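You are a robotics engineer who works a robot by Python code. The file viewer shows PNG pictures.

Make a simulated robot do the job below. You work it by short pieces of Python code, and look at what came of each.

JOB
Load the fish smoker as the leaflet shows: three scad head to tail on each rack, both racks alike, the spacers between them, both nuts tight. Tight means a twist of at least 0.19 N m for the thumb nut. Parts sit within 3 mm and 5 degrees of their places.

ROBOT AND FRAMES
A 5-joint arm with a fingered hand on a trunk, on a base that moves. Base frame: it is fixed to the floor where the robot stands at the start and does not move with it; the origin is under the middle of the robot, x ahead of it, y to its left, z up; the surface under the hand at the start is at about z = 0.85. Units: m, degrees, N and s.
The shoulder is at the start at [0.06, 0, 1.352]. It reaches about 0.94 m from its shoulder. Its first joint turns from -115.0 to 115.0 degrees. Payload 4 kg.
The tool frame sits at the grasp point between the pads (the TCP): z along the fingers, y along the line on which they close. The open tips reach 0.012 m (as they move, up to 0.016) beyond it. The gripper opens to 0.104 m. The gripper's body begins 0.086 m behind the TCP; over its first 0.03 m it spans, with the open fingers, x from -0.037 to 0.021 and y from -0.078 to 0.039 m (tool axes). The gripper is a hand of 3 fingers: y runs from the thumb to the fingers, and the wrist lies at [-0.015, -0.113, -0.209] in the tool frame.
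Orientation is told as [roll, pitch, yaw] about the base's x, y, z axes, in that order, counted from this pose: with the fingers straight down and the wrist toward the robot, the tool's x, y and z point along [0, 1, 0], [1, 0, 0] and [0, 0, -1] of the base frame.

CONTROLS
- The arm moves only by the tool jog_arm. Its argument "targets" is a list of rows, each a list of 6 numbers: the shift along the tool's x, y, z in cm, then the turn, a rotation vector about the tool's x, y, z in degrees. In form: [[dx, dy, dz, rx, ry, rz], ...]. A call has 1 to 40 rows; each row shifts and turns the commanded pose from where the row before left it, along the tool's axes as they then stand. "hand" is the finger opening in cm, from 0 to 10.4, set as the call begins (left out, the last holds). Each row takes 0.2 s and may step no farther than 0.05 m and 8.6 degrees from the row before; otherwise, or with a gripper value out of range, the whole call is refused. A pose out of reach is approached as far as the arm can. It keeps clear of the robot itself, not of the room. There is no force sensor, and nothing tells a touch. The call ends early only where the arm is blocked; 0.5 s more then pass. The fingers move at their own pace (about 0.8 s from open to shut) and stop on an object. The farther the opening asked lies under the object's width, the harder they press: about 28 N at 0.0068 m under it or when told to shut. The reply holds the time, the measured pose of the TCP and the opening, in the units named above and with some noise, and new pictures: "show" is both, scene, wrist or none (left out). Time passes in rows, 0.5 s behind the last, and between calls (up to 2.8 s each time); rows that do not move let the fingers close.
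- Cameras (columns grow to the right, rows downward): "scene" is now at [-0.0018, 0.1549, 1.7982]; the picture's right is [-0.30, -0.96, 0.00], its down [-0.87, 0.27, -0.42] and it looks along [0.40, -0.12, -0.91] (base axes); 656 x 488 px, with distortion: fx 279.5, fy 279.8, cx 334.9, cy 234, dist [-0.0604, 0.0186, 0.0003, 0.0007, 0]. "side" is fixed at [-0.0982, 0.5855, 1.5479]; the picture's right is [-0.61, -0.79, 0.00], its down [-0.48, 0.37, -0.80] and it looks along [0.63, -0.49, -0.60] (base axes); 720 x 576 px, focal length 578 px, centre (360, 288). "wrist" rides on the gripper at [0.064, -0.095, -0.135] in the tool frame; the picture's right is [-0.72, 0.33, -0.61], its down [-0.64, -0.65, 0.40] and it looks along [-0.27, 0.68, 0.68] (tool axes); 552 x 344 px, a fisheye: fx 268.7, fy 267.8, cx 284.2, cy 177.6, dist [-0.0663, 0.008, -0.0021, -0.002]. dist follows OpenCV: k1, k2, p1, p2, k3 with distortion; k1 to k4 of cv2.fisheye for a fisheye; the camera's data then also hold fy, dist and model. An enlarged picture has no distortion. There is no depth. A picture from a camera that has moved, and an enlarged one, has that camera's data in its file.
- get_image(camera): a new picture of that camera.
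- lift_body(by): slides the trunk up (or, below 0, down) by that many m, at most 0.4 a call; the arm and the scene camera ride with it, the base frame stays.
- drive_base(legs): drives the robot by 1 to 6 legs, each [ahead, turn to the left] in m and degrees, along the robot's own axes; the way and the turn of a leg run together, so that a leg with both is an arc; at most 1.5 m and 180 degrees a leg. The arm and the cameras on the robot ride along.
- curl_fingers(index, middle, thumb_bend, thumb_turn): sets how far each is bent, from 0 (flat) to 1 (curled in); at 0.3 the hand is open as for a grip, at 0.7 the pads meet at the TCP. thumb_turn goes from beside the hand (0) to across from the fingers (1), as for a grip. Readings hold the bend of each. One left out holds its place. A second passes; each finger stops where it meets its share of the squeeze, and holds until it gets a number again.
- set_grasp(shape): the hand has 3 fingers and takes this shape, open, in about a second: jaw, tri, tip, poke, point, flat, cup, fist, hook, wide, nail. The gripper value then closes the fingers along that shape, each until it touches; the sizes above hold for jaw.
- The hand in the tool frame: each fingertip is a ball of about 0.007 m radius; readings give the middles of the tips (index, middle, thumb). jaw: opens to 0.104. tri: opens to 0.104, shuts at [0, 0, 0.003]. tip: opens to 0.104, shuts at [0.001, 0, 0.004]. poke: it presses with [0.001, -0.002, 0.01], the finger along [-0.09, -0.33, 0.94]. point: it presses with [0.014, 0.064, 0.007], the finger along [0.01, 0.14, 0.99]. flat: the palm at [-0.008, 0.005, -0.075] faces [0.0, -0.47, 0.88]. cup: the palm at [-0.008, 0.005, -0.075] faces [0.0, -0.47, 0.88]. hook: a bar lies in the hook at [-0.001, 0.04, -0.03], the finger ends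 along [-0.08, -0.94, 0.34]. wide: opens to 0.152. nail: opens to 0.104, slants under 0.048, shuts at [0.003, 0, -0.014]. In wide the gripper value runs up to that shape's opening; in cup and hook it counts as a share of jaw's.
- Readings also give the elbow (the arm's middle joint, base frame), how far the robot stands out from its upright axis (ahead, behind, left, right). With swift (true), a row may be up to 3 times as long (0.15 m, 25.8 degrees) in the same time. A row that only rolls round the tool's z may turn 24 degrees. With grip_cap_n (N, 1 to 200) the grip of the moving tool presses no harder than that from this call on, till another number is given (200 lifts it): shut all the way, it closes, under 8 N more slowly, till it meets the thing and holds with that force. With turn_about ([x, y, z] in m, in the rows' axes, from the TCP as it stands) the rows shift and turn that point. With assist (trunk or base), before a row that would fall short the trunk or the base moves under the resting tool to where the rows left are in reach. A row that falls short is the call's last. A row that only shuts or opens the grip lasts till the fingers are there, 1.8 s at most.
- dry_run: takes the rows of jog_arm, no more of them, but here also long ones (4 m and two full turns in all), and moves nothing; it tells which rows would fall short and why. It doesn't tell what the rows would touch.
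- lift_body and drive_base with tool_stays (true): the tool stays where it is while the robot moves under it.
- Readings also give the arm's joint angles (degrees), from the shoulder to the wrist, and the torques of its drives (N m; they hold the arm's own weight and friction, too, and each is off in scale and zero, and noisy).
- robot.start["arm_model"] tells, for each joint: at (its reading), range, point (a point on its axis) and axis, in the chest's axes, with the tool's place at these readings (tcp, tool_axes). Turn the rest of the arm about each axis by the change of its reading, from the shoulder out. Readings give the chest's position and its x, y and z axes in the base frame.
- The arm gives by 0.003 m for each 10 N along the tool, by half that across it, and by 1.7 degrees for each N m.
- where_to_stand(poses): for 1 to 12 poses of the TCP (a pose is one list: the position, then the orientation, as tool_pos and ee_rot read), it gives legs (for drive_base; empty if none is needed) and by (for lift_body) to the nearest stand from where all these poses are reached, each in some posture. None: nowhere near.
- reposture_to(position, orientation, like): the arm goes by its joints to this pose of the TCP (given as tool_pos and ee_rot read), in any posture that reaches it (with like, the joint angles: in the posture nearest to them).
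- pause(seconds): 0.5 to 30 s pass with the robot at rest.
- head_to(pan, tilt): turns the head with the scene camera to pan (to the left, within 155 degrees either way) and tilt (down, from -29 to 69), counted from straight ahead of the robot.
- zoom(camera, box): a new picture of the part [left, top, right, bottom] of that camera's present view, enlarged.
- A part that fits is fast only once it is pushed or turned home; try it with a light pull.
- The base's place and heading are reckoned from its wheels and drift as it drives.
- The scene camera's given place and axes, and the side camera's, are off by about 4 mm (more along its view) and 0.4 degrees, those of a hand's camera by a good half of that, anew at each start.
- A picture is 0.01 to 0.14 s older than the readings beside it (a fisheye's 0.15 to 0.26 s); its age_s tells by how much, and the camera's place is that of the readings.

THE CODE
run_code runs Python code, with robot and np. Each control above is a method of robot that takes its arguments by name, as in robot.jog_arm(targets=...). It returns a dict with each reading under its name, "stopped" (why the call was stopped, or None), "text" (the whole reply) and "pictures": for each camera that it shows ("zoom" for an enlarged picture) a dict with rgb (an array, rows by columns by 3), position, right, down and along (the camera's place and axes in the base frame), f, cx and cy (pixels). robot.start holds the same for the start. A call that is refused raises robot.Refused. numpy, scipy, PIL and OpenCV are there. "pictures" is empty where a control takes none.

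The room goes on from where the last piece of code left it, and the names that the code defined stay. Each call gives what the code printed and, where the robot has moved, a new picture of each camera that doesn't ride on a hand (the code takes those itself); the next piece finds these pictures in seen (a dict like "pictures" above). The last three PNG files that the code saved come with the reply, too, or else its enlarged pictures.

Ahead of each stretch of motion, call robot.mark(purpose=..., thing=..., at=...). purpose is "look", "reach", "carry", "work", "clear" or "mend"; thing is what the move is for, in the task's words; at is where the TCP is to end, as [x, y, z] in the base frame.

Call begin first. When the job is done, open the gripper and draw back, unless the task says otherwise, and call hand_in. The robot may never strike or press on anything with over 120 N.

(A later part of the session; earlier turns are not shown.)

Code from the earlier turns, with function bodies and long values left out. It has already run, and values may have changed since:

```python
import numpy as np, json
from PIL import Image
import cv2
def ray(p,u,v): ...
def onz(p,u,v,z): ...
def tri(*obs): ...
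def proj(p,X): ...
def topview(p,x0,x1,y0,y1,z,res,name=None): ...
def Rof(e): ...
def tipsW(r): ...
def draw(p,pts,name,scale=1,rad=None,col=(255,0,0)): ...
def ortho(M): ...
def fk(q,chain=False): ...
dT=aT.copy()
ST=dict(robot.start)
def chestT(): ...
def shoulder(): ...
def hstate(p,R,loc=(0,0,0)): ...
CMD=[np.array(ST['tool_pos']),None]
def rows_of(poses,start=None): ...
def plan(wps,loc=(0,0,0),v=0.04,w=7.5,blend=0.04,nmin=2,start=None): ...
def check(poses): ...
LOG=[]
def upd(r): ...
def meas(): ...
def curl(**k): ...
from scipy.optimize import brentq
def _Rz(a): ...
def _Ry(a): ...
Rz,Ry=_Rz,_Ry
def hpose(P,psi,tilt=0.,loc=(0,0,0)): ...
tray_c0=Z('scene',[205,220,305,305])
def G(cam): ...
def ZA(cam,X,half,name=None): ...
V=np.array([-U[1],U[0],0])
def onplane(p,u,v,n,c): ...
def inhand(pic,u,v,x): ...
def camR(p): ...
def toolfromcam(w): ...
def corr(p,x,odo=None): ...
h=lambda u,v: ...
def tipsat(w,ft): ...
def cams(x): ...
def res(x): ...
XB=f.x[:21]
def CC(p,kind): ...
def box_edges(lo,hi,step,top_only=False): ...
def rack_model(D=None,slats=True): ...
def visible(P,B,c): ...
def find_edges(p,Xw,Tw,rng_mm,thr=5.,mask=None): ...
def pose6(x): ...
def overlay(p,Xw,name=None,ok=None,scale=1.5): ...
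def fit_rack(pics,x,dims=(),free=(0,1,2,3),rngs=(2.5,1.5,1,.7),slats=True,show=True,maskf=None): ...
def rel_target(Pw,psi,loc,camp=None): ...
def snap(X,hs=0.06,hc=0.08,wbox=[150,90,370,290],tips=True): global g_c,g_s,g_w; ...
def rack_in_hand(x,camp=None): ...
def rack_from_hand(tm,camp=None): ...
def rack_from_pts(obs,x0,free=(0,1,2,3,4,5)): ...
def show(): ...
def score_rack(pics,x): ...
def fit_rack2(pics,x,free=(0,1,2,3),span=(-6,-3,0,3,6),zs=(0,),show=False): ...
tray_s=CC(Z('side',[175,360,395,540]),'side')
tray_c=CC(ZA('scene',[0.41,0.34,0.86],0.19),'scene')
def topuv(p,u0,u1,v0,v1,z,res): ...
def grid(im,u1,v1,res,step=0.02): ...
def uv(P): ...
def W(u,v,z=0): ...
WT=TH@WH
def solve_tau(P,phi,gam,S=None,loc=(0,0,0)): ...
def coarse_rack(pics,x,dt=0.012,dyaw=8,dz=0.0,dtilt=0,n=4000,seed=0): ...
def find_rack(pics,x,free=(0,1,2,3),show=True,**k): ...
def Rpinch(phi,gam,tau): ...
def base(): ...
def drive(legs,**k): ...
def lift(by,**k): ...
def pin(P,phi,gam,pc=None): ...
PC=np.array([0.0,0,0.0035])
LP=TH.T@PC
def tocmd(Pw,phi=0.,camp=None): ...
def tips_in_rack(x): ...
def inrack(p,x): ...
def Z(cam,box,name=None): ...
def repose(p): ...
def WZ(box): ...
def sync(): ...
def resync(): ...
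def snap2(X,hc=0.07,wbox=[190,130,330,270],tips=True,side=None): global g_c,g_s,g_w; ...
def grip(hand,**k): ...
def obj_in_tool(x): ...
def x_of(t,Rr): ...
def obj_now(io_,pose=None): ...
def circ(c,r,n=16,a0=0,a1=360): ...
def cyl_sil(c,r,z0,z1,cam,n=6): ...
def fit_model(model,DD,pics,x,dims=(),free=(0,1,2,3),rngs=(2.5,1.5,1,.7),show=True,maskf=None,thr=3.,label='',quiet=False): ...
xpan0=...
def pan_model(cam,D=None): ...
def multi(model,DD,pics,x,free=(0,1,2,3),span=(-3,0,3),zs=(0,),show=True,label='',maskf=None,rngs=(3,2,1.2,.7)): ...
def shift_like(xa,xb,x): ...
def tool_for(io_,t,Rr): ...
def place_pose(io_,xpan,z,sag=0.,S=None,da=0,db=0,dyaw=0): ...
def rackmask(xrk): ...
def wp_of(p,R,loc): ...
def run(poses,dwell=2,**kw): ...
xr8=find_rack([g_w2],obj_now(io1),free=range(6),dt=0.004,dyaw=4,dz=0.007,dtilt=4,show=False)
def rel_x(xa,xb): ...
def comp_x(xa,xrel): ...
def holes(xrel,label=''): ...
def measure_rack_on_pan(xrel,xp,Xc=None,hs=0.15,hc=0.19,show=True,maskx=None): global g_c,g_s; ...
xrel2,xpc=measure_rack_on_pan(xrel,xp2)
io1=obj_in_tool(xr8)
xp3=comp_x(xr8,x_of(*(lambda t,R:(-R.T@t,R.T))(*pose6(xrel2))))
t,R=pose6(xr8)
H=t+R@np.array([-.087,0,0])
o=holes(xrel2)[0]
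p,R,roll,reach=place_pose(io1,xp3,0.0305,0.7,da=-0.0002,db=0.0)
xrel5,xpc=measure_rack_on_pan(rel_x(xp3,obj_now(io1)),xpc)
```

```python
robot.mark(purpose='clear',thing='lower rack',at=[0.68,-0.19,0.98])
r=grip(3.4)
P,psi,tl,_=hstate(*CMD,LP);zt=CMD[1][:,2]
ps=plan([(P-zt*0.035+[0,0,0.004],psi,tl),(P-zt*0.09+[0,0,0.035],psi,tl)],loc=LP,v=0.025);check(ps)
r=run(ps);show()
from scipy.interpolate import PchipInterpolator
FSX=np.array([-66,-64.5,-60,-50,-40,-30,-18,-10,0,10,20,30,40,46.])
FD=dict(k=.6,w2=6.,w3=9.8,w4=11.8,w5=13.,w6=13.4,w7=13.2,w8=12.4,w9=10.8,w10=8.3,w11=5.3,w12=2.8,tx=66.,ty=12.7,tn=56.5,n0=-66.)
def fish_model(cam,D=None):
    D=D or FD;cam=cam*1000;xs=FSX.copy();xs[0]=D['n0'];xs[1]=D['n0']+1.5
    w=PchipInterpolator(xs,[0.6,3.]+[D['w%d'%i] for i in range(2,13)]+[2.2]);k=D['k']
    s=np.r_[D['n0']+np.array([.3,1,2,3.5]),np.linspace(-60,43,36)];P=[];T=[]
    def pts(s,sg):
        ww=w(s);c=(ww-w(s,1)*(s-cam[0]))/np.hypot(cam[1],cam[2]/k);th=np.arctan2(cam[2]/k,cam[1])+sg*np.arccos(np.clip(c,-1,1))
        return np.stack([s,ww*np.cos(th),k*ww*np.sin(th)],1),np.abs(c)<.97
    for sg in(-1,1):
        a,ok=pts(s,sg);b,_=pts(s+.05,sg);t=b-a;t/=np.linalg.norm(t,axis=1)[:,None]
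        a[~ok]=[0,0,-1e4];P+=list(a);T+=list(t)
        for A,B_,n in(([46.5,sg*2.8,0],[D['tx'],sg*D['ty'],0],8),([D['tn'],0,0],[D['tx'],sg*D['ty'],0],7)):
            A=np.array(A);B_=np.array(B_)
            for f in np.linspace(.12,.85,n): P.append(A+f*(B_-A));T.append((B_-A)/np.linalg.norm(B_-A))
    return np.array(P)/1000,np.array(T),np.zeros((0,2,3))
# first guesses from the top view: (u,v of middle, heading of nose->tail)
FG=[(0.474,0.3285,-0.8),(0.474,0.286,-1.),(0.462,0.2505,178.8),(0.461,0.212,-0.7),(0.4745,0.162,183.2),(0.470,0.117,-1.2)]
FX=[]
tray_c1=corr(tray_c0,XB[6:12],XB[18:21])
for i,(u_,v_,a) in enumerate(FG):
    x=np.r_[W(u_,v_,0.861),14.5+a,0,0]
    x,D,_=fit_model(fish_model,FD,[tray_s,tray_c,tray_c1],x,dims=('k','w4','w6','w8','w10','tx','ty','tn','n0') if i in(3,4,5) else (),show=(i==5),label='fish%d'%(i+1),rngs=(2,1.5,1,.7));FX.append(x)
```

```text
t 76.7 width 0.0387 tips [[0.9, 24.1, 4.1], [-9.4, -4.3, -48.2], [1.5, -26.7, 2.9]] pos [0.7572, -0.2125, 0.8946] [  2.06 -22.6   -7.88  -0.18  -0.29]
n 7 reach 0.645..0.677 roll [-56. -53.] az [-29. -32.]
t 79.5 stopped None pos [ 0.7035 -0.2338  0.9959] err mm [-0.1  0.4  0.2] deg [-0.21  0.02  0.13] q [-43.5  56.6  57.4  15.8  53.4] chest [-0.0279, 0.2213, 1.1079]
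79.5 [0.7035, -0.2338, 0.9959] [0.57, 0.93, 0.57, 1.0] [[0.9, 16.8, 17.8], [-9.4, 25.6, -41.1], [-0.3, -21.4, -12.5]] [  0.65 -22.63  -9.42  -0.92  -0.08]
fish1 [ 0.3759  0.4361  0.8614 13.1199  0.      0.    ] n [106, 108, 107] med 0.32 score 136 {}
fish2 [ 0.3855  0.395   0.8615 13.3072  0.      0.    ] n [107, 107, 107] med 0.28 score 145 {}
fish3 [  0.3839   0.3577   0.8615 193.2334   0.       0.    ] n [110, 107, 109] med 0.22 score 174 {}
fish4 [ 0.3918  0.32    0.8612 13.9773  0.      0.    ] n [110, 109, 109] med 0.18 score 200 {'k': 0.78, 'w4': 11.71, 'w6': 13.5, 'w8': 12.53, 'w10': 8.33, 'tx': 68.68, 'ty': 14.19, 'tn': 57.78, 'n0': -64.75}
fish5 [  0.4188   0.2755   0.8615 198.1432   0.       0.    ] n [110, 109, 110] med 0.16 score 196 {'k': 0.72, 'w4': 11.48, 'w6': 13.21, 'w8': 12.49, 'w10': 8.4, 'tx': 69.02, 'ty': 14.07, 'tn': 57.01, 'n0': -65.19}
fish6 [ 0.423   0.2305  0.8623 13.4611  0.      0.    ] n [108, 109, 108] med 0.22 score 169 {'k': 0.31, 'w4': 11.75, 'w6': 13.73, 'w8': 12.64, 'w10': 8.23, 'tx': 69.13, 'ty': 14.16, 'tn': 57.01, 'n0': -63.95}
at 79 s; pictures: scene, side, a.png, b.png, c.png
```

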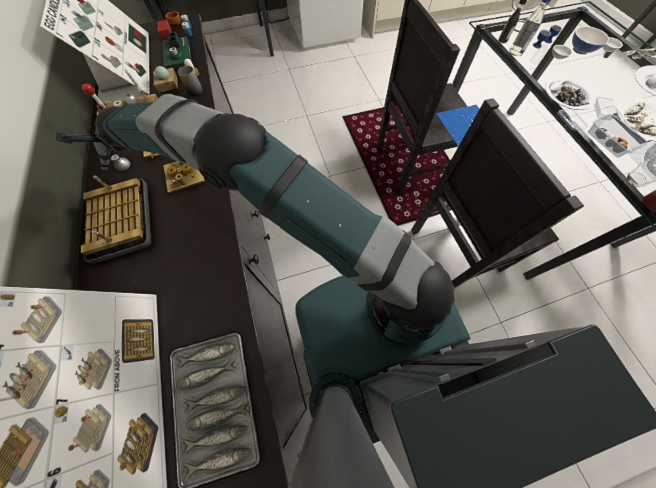

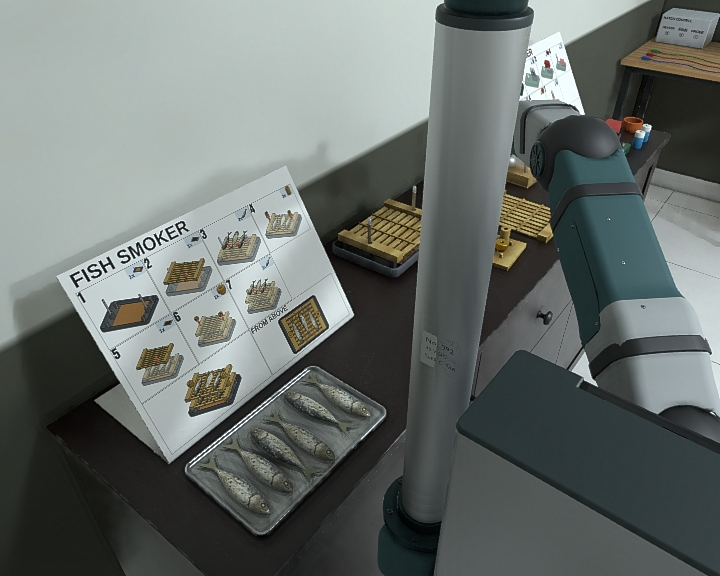

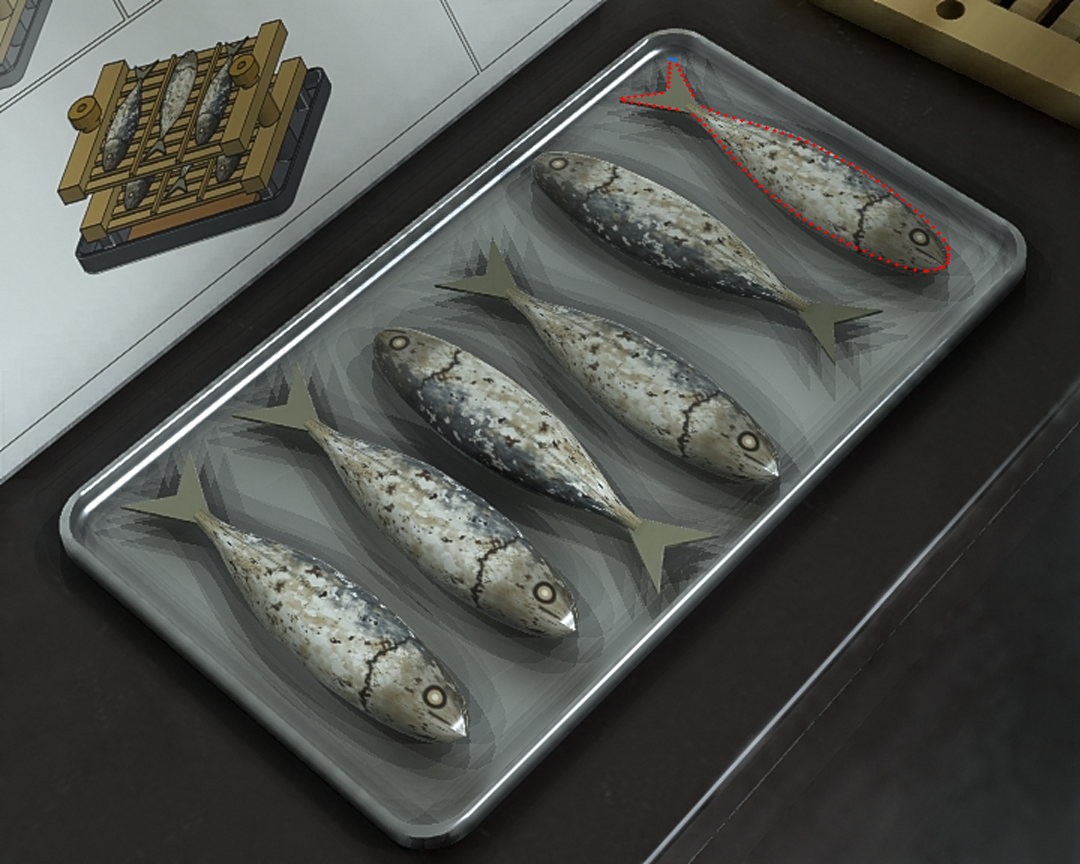

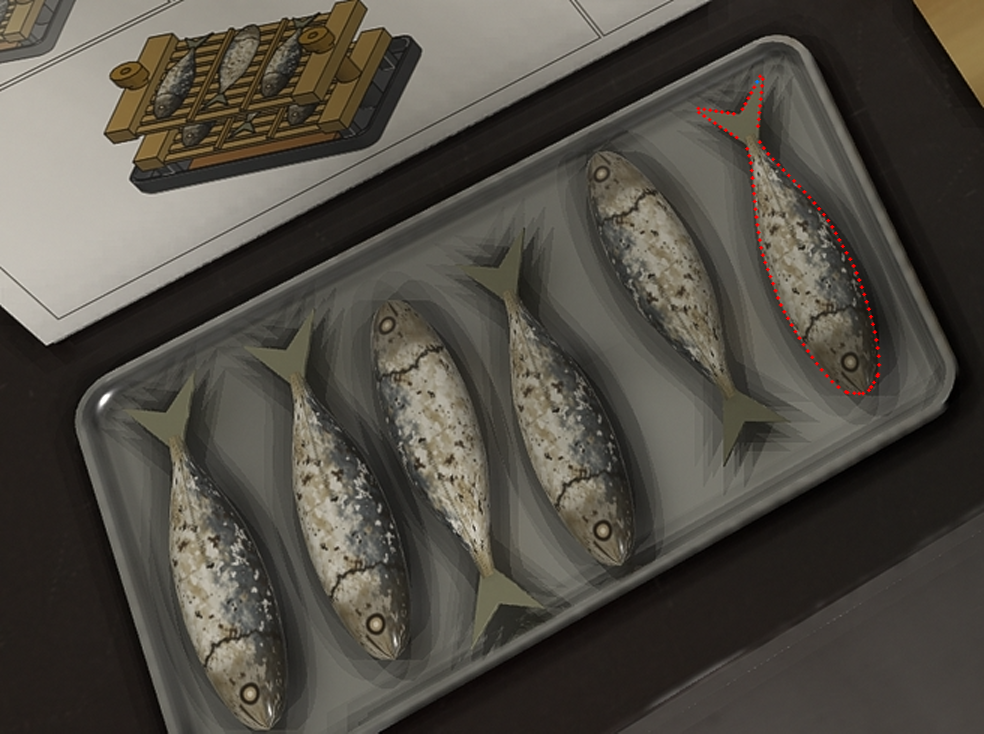

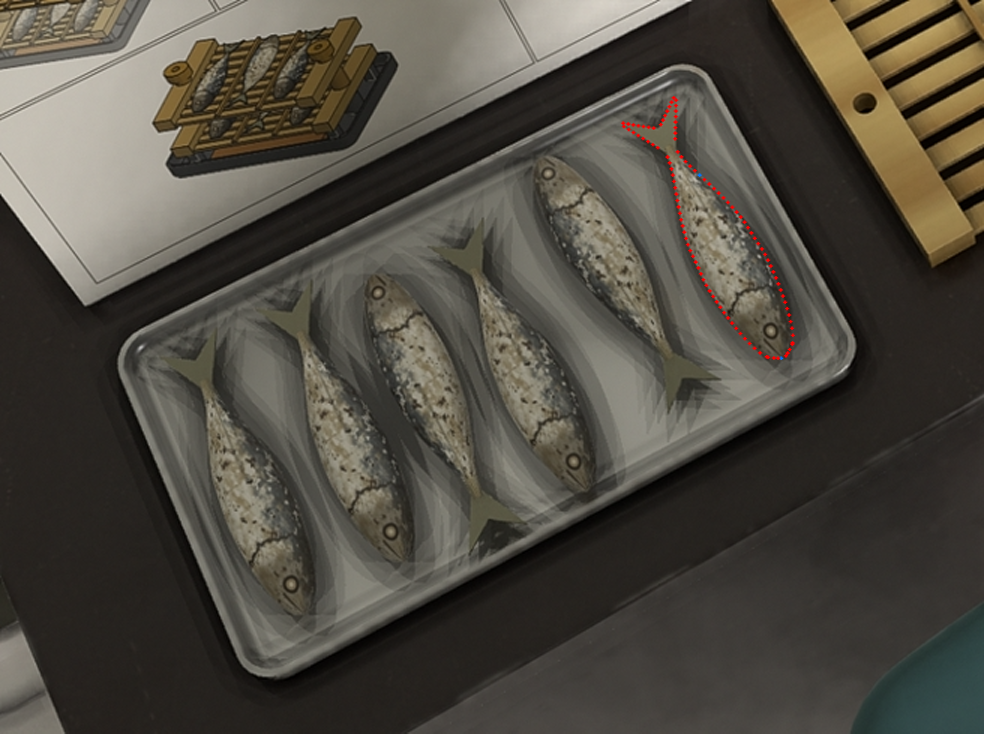

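```python
FD.update(k=.75,w4=11.7,w5=13.,w6=13.4,w8=12.4,w10=8.1,tx=67.8,ty=14.1,tn=56.3,n0=-66.)
for i in range(6):
    FX[i]=fit_model(fish_model,FD,[tray_s,tray_c,tray_c1],FX[i],show=False,label='fish%d'%(i+1),rngs=(1.5,1,.7))[0]
xpo=np.r_[xp3[:2],0.8485,xp3[3],0,0]      # pan in the wheels' frame, kept up to date
def lane_x(xp,a,zr):
    """fish pose in lane a (mm, + to the left) on a rack whose bottom is zr over the counter"""
    t,R=pose6(xp);return np.r_[t+R@np.array([a/1000,0,zr+0.006+0.010]),xp[3]-90+(180 if a==0 else 0),0,0]
def grasp_pt(x,s=-0.017,dz=0.0):
    t,R=pose6(x);return t+R@np.array([s,0,dz])
def phi_of(x,ref=-73): return (x[3]-90-ref+90)%180-90+ref
def stand_line():
    return shoulder(),Rz(ST['robot x, y, heading'][2])[:,0]
def place_stand(P,phi,gam,reach=0.672):
    S,fw=stand_line()
    def f(d): return np.linalg.norm(solve_tau(P,phi,gam,S+fw*d,PC)[2]-S-fw*d)-reach
    d0=(P-S)@fw;d=brentq(f,d0-0.75,d0-0.47);return d,solve_tau(P,phi,gam,S+fw*d,PC)[0]
def pick_stand(P,phi,gam,tau):
    S,fw=stand_line();R=Rpinch(phi,gam,tau);Wr=P+R@(WT-PC);a=R@dT
    cr=lambda p,q:p[0]*q[1]-p[1]*q[0]
    d=cr(Wr-S,a)/cr(fw,a);return d,np.linalg.norm(Wr-S-fw*d)
for i,a,gam in((5,-50,-2),(4,0,2),(3,50,4)):
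    xl=lane_x(xpo,a,0.029);d,tau=place_stand(grasp_pt(xl),phi_of(xl),gam)
    xf=shift_like(xpan0,xpo,FX[i]);d2,rr=pick_stand(grasp_pt(xf),phi_of(xf),gam,tau)
    print(i+1,a,'place d %.3f tau %.1f | pick d %.3f reach %.3f'%(d,tau,d2,rr),phi_of(xl),phi_of(xf))
for i in(0,1,2):
    xf=shift_like(xpan0,xpo,FX[i]);print(i+1,pick_stand(grasp_pt(xf),phi_of(xf),2,45),base())
```

```text
fish1 [ 0.3759  0.436   0.8611 13.3493  0.      0.    ] n [107, 107, 108] med 0.29 score 149 {}
fish2 [ 0.3855  0.3949  0.8612 13.3182  0.      0.    ] n [108, 108, 107] med 0.25 score 163 {}
fish3 [  0.3838   0.3576   0.8617 193.2928   0.       0.    ] n [110, 109, 109] med 0.26 score 161 {}
fish4 [ 0.3926  0.3202  0.8612 14.0076  0.      0.    ] n [109, 110, 109] med 0.24 score 169 {}
fish5 [  0.4181   0.2752   0.8615 198.1016   0.       0.    ] n [110, 108, 110] med 0.22 score 174 {}
fish6 [ 0.4239  0.2308  0.8613 13.2698  0.      0.    ] n [105, 108, 108] med 0.25 score 156 {}
6 -50 place d -0.068 tau 43.6 | pick d -0.372 reach 0.406 -72.76365879890417 -75.59407916514596
5 0 place d -0.083 tau 46.2 | pick d -0.343 reach 0.386 -72.7636587989042 -70.76223080033589
4 50 place d -0.148 tau 39.4 | pick d -0.434 reach 0.390 -72.76365879890417 -74.85628962408613
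1 (np.float64(-0.5450646566442443), np.float64(0.38370356719083865)) [  0.0272   0.2225 -75.1   ]
2 (np.float64(-0.5029282639300179), np.float64(0.383380918643394)) [  0.0272   0.2225 -75.1   ]
3 (np.float64(-0.49176507230984146), np.float64(0.41629006570330057)) [  0.0272   0.2225 -75.1   ]
at 79 s; pictures: none, as the robot has not moved
```

```python
def drive_d(d):
    """straight along the counter, with a slight arc that keeps heading and distance"""
    b=base();hd=b[2];want=HD0-np.sign(d)*np.clip(np.degrees((b[0]-U0)/max(abs(d),.3)),-1.5,1.5)*0
    turn=float(np.clip(HD0-hd,-2,2)) if abs(HD0-hd)>0.5 and abs(d)>0.15 else 0.
    r=drive([[float(d),turn]]);return r
HD0,U0=-74.6,0.027
def go_hover_fish(i,a,gam,zr,h=0.055):
    xl=lane_x(xpo,a,zr);d,tau=place_stand(grasp_pt(xl),phi_of(xl),gam)
    xf=shift_like(xpan0,xpo,FX[i]);Pg=grasp_pt(xf);d2,rr=pick_stand(Pg,phi_of(xf),gam,tau);S,fw=stand_line()
    wp,tau2,inf=pin(Pg+[0,0,h]-fw*d2,phi_of(xf),gam);print('tau',tau,tau2,'drive',d2,'hover uv',uv(wp[0]))
    return wp,d2,Pg,xf
wp,d2,Pg,xf=go_hover_fish(5,-50,-2,0.029)
robot.mark(purpose='reach',thing='first scad',at=[float(a) for a in Pg])
P0,psi0,tl0,_=hstate(*CMD,LP)
ps=plan([((P0+wp[0])/2+[0,0,0.025],(psi0+wp[1])/2,(tl0+wp[2])/2),wp],loc=LP,blend=0.1);check(ps)
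r=run(ps,dwell=0,hand=3.2)
r=drive_d(d2);resync()
FB=[170,130,400,344]
g_w=WZ(FB)
xf1=multi(fish_model,FD,[g_w],xf,free=(0,1,3),span=(-8,-4,0,4,8),label='fish')
snap2(Pg,hc=0.12,wbox=FB)
```

```text
tau 43.620783207340786 43.6207832073408 drive -0.3724387576937117 hover uv [ 0.4454 -0.2506]
n 9 reach 0.395..0.630 roll [-54. -56.] az [-32. -34.]
t 81.8 stopped None pos [ 0.4909 -0.1317  0.9202] err mm [-0.7 -0.1  1.4] deg [-0.1  -0.   -0.01] q [-41.   33.6 123.7 -33.5  56. ] chest [-0.028, 0.2214, 1.1079]
t 84.6 stopped None base u,v,heading [  0.0305   0.6004 -75.3   ] shoulder [0.0265 0.5382] tool [0.3944, 0.2323, 0.9194] err [0.4 1.5 0.4]
resync [-0.2  0.9  0.6] [-0.12  0.08  0.14]
fish [ 0.4163  0.2291  0.8613 13.5303  0.      0.    ] n [76] med 0.17 score 43 {}
at 85 s; pictures: scene, side, a.png, b.png, c.png
```

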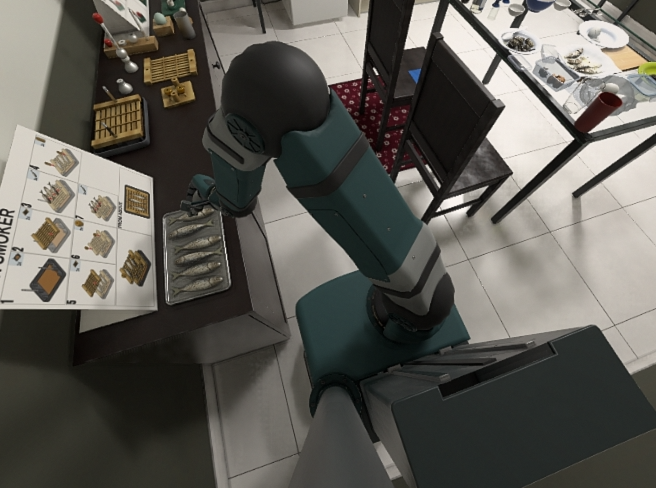

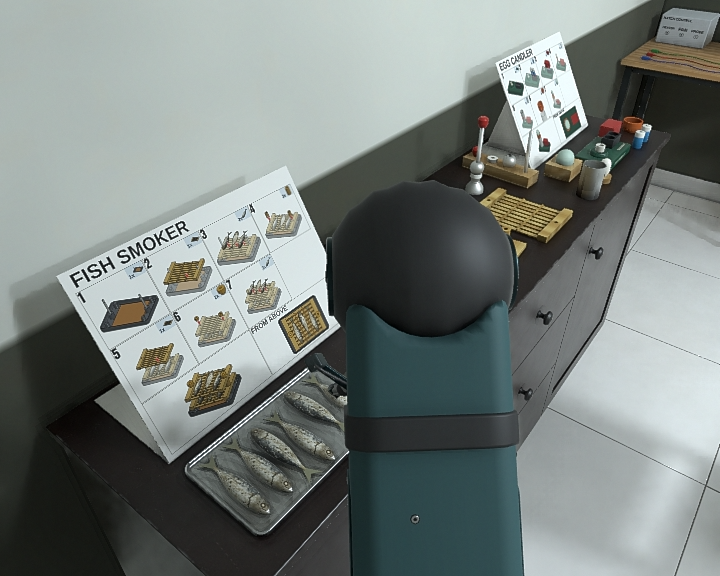

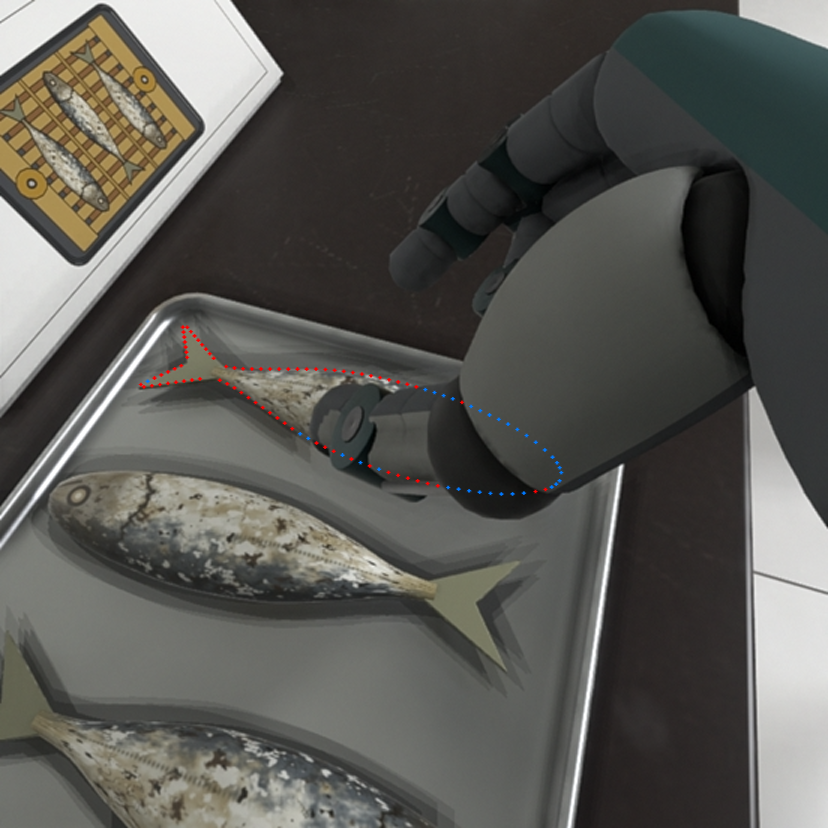

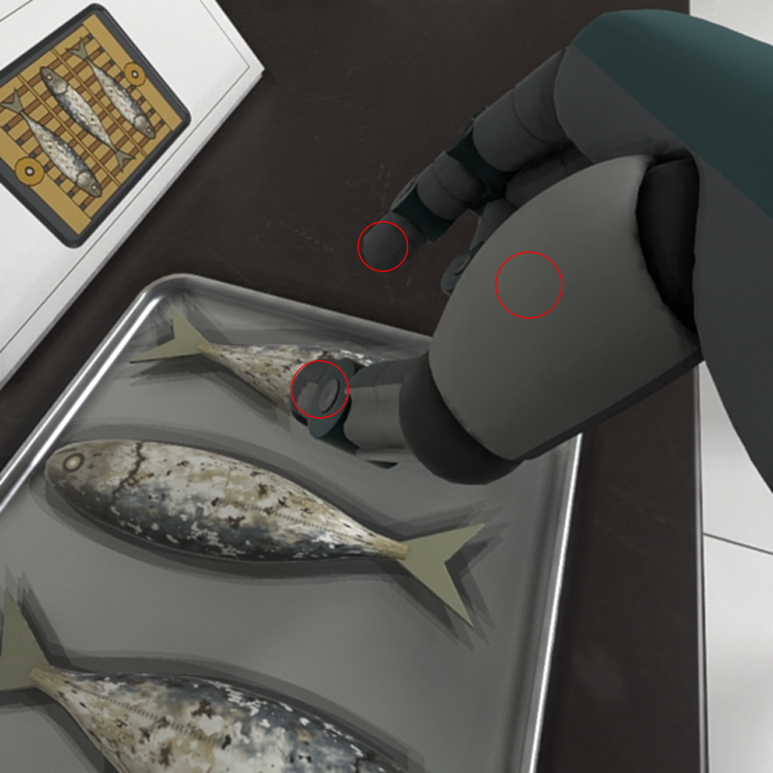

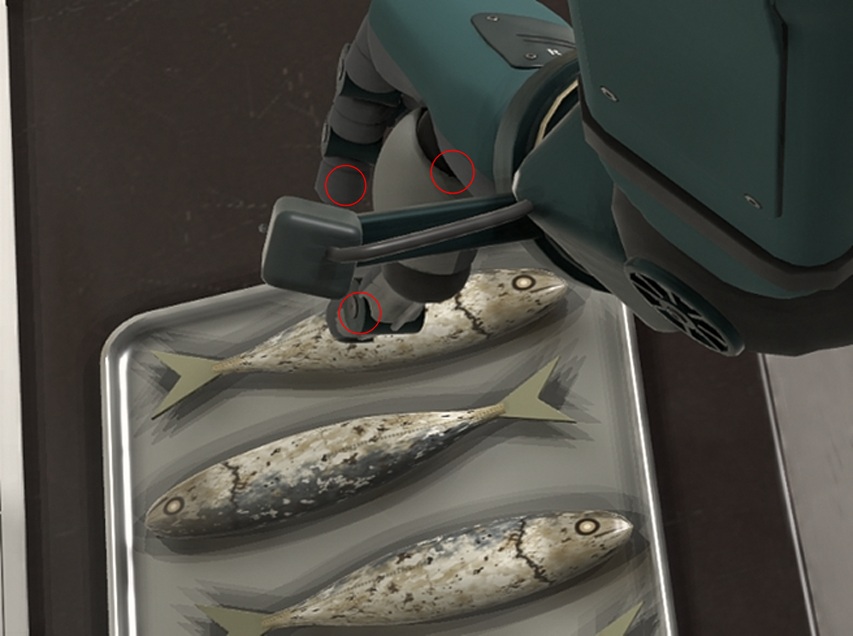

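```python
from matplotlib.path import Path as MPath
```

```text
Traceback (most recent call last):
  File "code63", line 2, in <module>
    from matplotlib.path import Path as MPath
ModuleNotFoundError: No module named 'matplotlib'
at 85 s; pictures: none, as the robot has not moved
```

```python
poly=np.array([(300,430),(315,375),(370,362),(450,372),(465,300),(480,250),(395,310),(372,265),(385,225),(590,40),(640,-200),(1500,-200),(1500,900),(828,540),(760,400),(570,510),(490,535),(415,515),(330,485)])/1.5
HM=np.stack([(poly[:,0]-g_w['cx'])/g_w['f'],(poly[:,1]-g_w['cy'])/g_w['f']],1).astype(np.float32)
def handmask(p,Xw):
    if np.linalg.norm(p['position']-CMD[0])>0.3: return np.ones(len(Xw),bool)
    d=Xw-p['position'];z=d@p['along'];q=np.stack([d@p['right']/z,d@p['down']/z],1)
    return np.array([cv2.pointPolygonTest(HM,(float(a),float(b)),False)<0 for a,b in q])
def group_model(parts):
    """parts: list of (model, pose in the group's frame)"""
    def m(cam,D=None):
        P=[];T=[];B=[np.zeros((0,2,3))]
        for mod,x in parts:
            t,R=pose6(x);p,tt,b=mod(R.T@(cam-t))
            if len(b): ok=visible(p,b,R.T@(cam-t));p=p.copy();p[~ok]=[0,0,-10]
            P.append(p@R.T+t);T.append(tt@R.T)
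        return np.vstack(P),np.vstack(T),B[0]
    return m
ONTRAY=[0,1,2,3,4,5]
def locate_fish(i,guess,pic,show=True,span=(-6,-3,0,3,6)):
    gm=group_model([(fish_model,rel_x(FX[i],FX[j])) for j in ONTRAY if abs(j-i)<=2])
    return multi(gm,{},[pic],guess,free=(0,1,2,3),span=span,label='tray group',maskf=handmask,show=show)
print(xf)
xf1=locate_fish(5,xf1,g_w,span=(-2,0,2))
```

```text
[ 0.4146  0.2331  0.8613 14.4059  0.      0.    ]
tray group [ 0.4164  0.2285  0.8603 14.0784  0.      0.    ] n [217] med 0.22 score 117 {}
at 85 s; pictures: a.png
```

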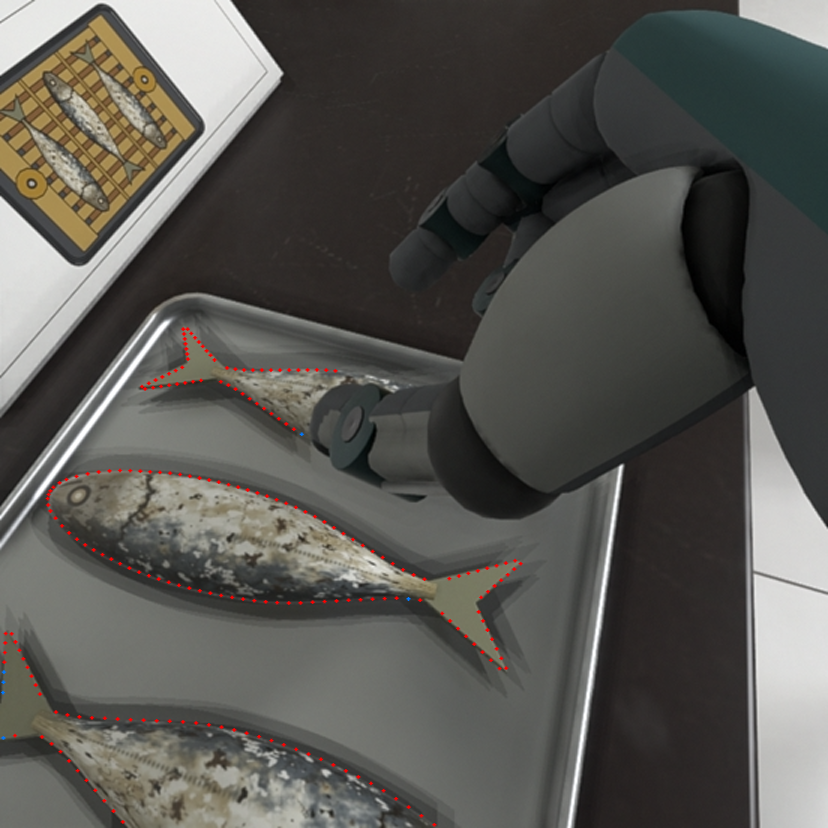

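```python
def fish_in_hand(guess,show=True,span=(-3,0,3),free=range(6)):
    global g_w
    g_w=WZ([170,130,400,344]);x=multi(fish_model,FD,[g_w],guess,free=free,span=span,label='fish in hand',maskf=handmask,show=show,rngs=(3,2,1.5,1,.7));return x
def pick_fish(xf1,gam,s=-0.017,dz=0.001,bias=0.0):
    Pg=grasp_pt(xf1,s,dz);ph=phi_of(xf1);Pg=Pg+bias*V
    wp1,_,_=pin(Pg+[0,0,0.02],ph,gam);wp,tau,inf=pin(Pg,ph,gam);print('tau',tau)
    r=run(plan([wp1,wp],loc=LP,v=0.02,blend=0.01),dwell=1);show()
    return wp
print(np.round(1000*np.array(ST['fingertips']),1))
wp=pick_fish(xf1,-2,bias=0.0005)
r=grip(0,grip_cap_n=8)
snap2(wp[0],hc=0.09,wbox=[170,130,400,344])
```

```text
[[ -0.1  22.6   4.2]
 [ -9.4  -4.3 -48.2]
 [  0.3 -23.9   3. ]]
tau 43.24058179502139
t 86.3 stopped None pos [0.3983 0.2253 0.8668] err mm [0.8 0.9 2.9] deg [-0.2  -0.42  0.14] q [-40.8  43.  120.1 -39.3  55.8] chest [-0.1248, 0.5862, 1.1082]
86.3 [0.3983, 0.2253, 0.8668] [0.59, 0.93, 0.57, 1.0] [[-0.2, 15.3, 15.4], [-9.4, 25.6, -41.1], [1.3, -20.3, -11.5]] [  1.06 -14.19  -4.08  -0.02  -0.16]
t 87.0 width 0.016 tips [[-0.2, 17.6, 4.7], [-9.4, -4.3, -48.2], [2.1, -20.2, 4.8]] pos [0.3983, 0.2257, 0.8667] [  0.55 -14.75  -4.14  -0.18  -0.27]
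at 87 s; pictures: scene, side, b.png, c.png
```

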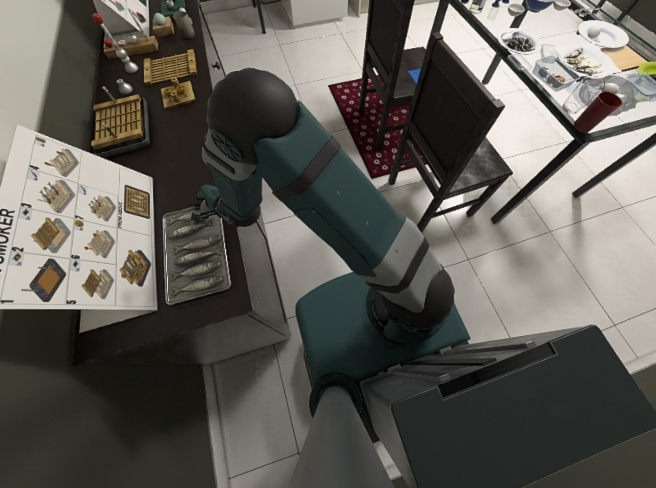

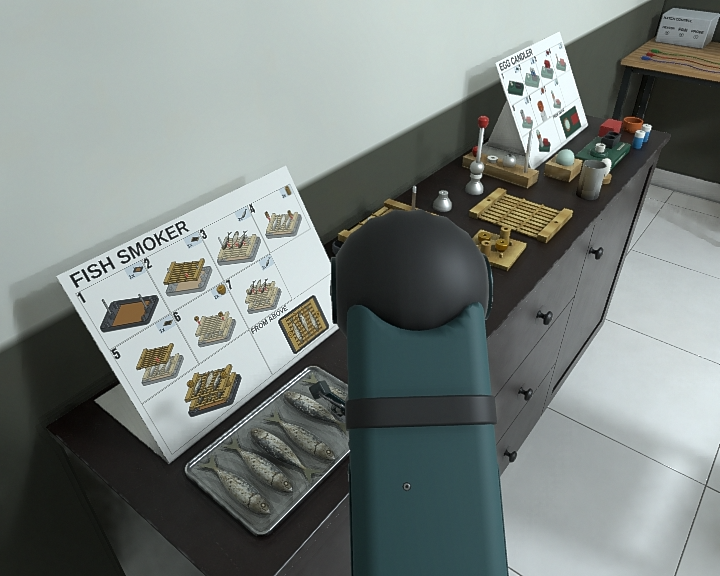

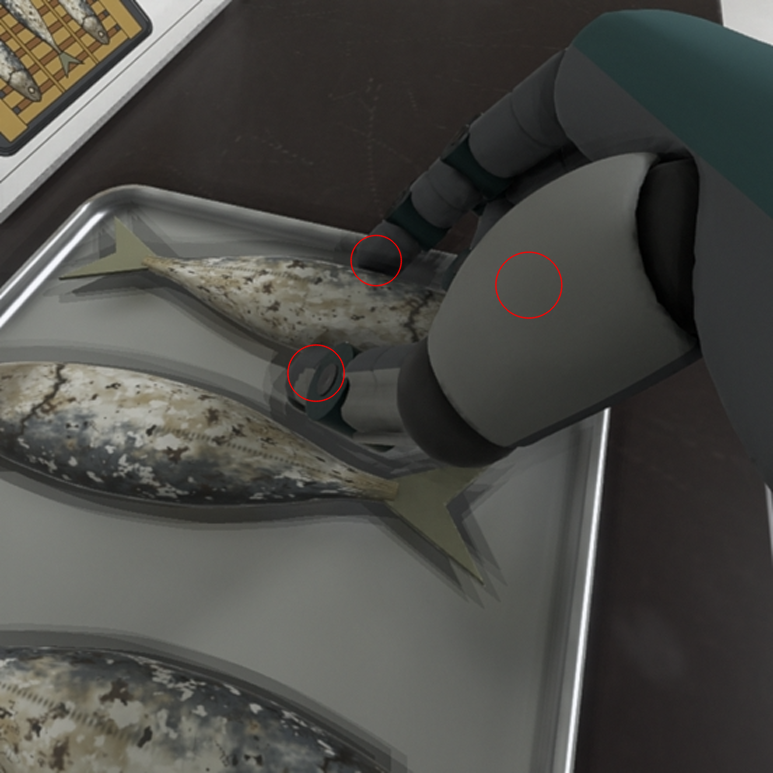

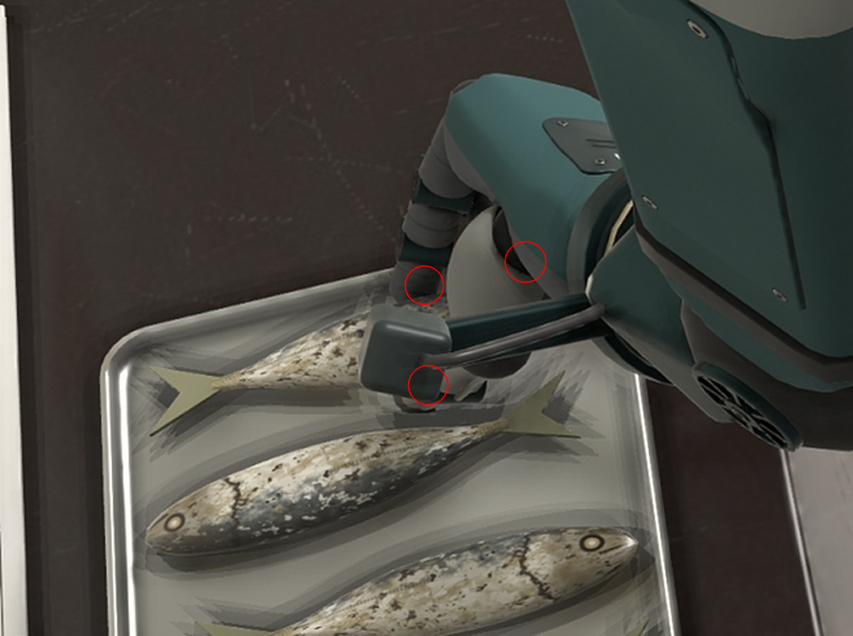

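```python
robot.mark(purpose='carry',thing='first scad',at=[0.398,0.225,0.93])
iof=obj_in_tool(xf1)
P,psi,tl,_=hstate(*CMD,LP)
r=run(plan([(P+[0,0,0.075],psi,tl)],loc=LP,v=0.02));show();print(ST['width'])
xh=fish_in_hand(obj_now(iof),show=True);print('pred',obj_now(iof));tips_in_rack(xh)
snap2(CMD[0],hc=0.12,wbox=[170,130,400,344],tips=False)
```

```text
t 89.1 stopped None pos [0.3989 0.2237 0.9405] err mm [ 1.4 -0.7  1.6] deg [-0.03 -0.12  0.1 ] q [-40.6  31.3 122.5 -29.8  55.8] chest [-0.1227, 0.5866, 1.1083]
89.1 [0.3989, 0.2237, 0.9405] [0.7, 0.96, 0.7, 1.0] [[2.7, -0.1, 4.9], [-9.5, 28.2, -42.4], [-0.9, -7.1, -1.7]] [  0.65 -15.34  -6.26  -1.09  -0.07]
0.0
fish in hand [  0.4254   0.236    0.942    4.9738 -17.8365  17.0624] n [38] med 0.24 score 21 {}
pred [ 0.4164  0.2285  0.9353 13.9005 -0.0415  0.0478]
tips in rack frame (I,M,T) [[-21.0, -8.4, -14.0], [-74.9, -16.0, 0.9], [-25.4, 0.9, -14.5]]
at 90 s; pictures: scene, side, a.png, b.png, c.png
```

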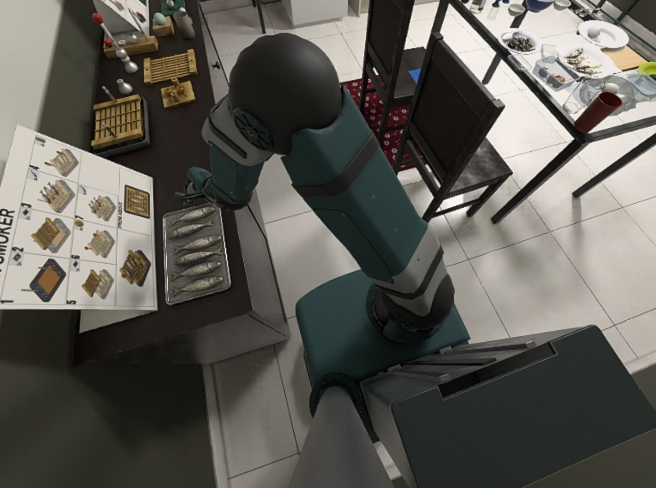

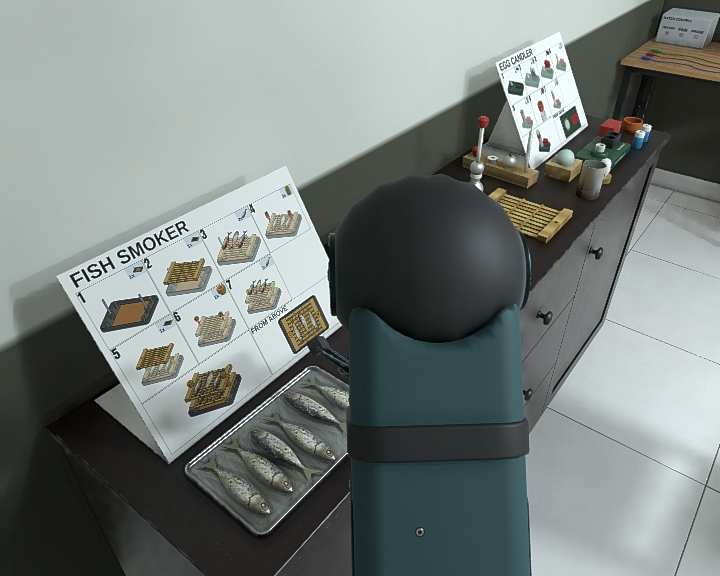

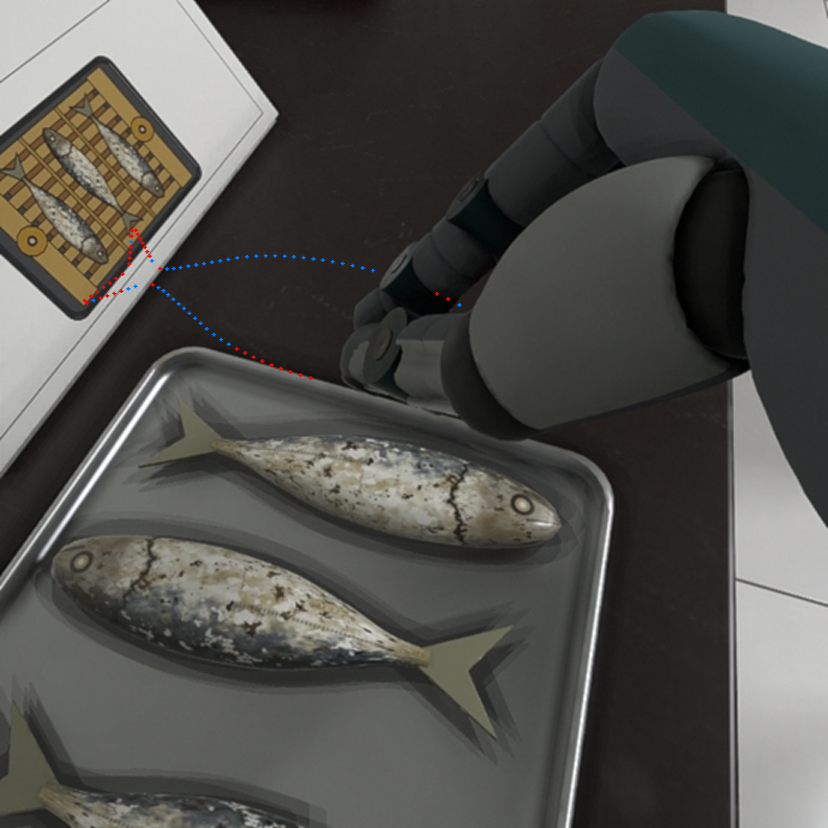

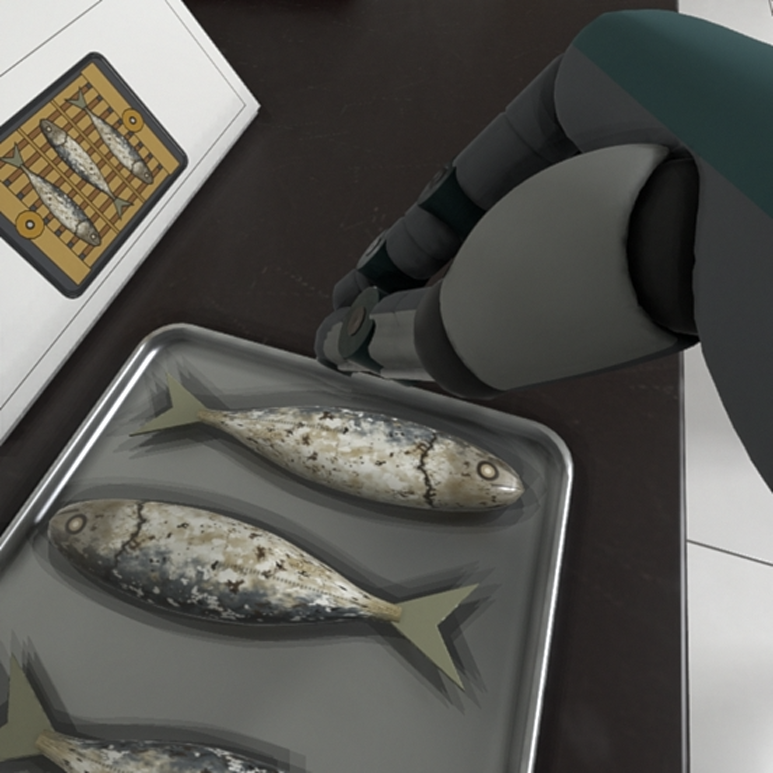

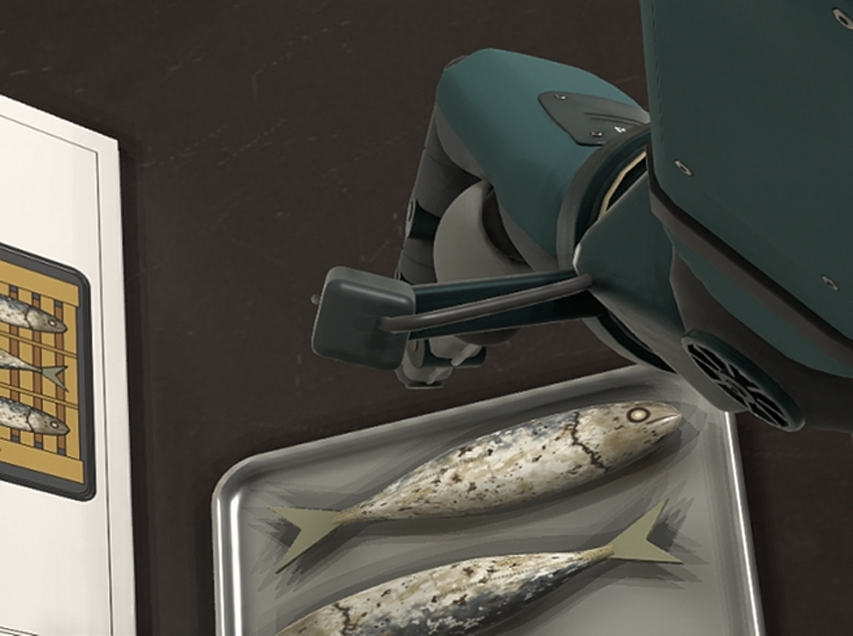

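```python
import glob,os,re
fl=sorted(glob.glob('*_zoom.png'),key=lambda s:int(s.split('_')[0]))[-8:]
print([(f,Image.open(f).size) for f in fl])
wz=[f for f in fl if Image.open(f).size==(552,552)]
q=dict(g_w);q.pop('_g',None);q['rgb']=np.array(Image.open(wz[-3]).convert('RGB'));q['position']=g_w['position']-[0,0,0.075]
CMD[0]=CMD[0]-[0,0,0.075]
gm=group_model([(fish_model,rel_x(FX[5],FX[j])) for j in (3,4)])
xg=multi(gm,{},[q],xf1,span=(-2,0,2),label='neighbours',maskf=handmask,show=False)
x6=multi(fish_model,FD,[q],xg,free=(0,1,3),span=(-2,0,2),label='gripped fish',maskf=handmask,show='a')
ft_=ST['fingertips'];ST['fingertips']=LOG[-2]['fingertips'];tips_in_rack(x6);ST['fingertips']=ft_
CMD[0]=CMD[0]+[0,0,0.075]
xg=multi(gm,{},[g_w],xf1,span=(-2,0,2),label='neighbours now',maskf=handmask,show=False)
x6=multi(fish_model,FD,[g_w],xg,free=(0,1,3),span=(-6,-3,0,3,6),label='fish now',maskf=handmask,show='b')
print(fit_model(fish_model,FD,[g_w],x6,free=range(6),dims=('k',),show=False)[:1])
```

```text
[]
Traceback (most recent call last):
  File "code67", line 6, in <module>
    q=dict(g_w);q.pop('_g',None);q['rgb']=np.array(Image.open(wz[-3]).convert('RGB'));q['position']=g_w['position']-[0,0,0.075]
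                                                              ~~^^^^
IndexError: list index out of range
at 90 s; pictures: none, as the robot has not moved
```

```python
print(os.getcwd(),sorted(os.listdir('.'))[:40])
```

```text
/workdir/runs/start0 ['.link', '.mark', '.new', '.shown', 'a.png', 'b.png', 'c.png', 'now.json', 'pics', 'printed.txt']
at 90 s; pictures: none, as the robot has not moved
```

```python
fl=sorted(glob.glob('pics/*_zoom.png'),key=lambda s:int(os.path.basename(s).split('_')[0]))[-8:]
print([(f,Image.open(f).size) for f in fl])
wz=[f for f in fl if Image.open(f).size==(552,552)]
q=dict(g_w);q.pop('_g',None);q['rgb']=np.array(Image.open(wz[-3]).convert('RGB'));q['position']=g_w['position']-[0,0,0.075]
CMD[0]=CMD[0]-[0,0,0.075]
try:
    gm=group_model([(fish_model,rel_x(FX[5],FX[j])) for j in (3,4)])
    xg=multi(gm,{},[q],xf1,span=(-2,0,2),label='neighbours',maskf=handmask,show=False)
    x6=multi(fish_model,FD,[q],xg,free=(0,1,3),span=(-2,0,2),label='gripped fish',maskf=handmask,show='a')
    ft_=ST['fingertips'];ST['fingertips']=LOG[-2]['fingertips'];tips_in_rack(x6);ST['fingertips']=ft_
finally: CMD[0]=CMD[0]+[0,0,0.075]
xg=multi(gm,{},[g_w],xf1,span=(-2,0,2),label='neighbours now',maskf=handmask,show=False)
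x6=multi(fish_model,FD,[g_w],xg,free=(0,1,3),span=(-6,-3,0,3,6),label='fish now',maskf=handmask,show='b')
print(fit_model(fish_model,FD,[g_w],x6,free=range(6),dims=('k',),show=False)[:1])
```

```text
[('pics/294_zoom.png', (552, 552)), ('pics/295_zoom.png', (552, 552)), ('pics/297_zoom.png', (656, 489)), ('pics/301_zoom.png', (552, 552)), ('pics/303_zoom.png', (656, 489)), ('pics/306_zoom.png', (552, 552)), ('pics/307_zoom.png', (552, 552)), ('pics/309_zoom.png', (656, 489))]
neighbours [ 0.4177  0.2293  0.8593 14.7116  0.      0.    ] n [94] med 0.12 score 67 {}
gripped fish [ 0.4166  0.2299  0.8593 13.2757  0.      0.    ] n [70] med 0.15 score 47 {}
tips in rack frame (I,M,T) [[-16.6, -18.6, 1.6], [-59.8, 4.0, 33.1], [-15.3, 19.2, 1.7]]
neighbours now [ 0.417   0.2302  0.8601 14.2118  0.      0.    ] n [145] med 0.19 score 86 {}
fish now [ 0.4139  0.2326  0.8601 15.6857  0.      0.    ] n [74] med 0.13 score 46 {}
 [ 0.4126  0.2332  0.862  15.8796 -1.6596 -0.655 ] n [105] med 0.16 score 61 {'k': 0.47}
(array([ 0.4126,  0.2332,  0.862 , 15.8796, -1.6596, -0.655 ]),)
at 90 s; pictures: a.png, b.png
```

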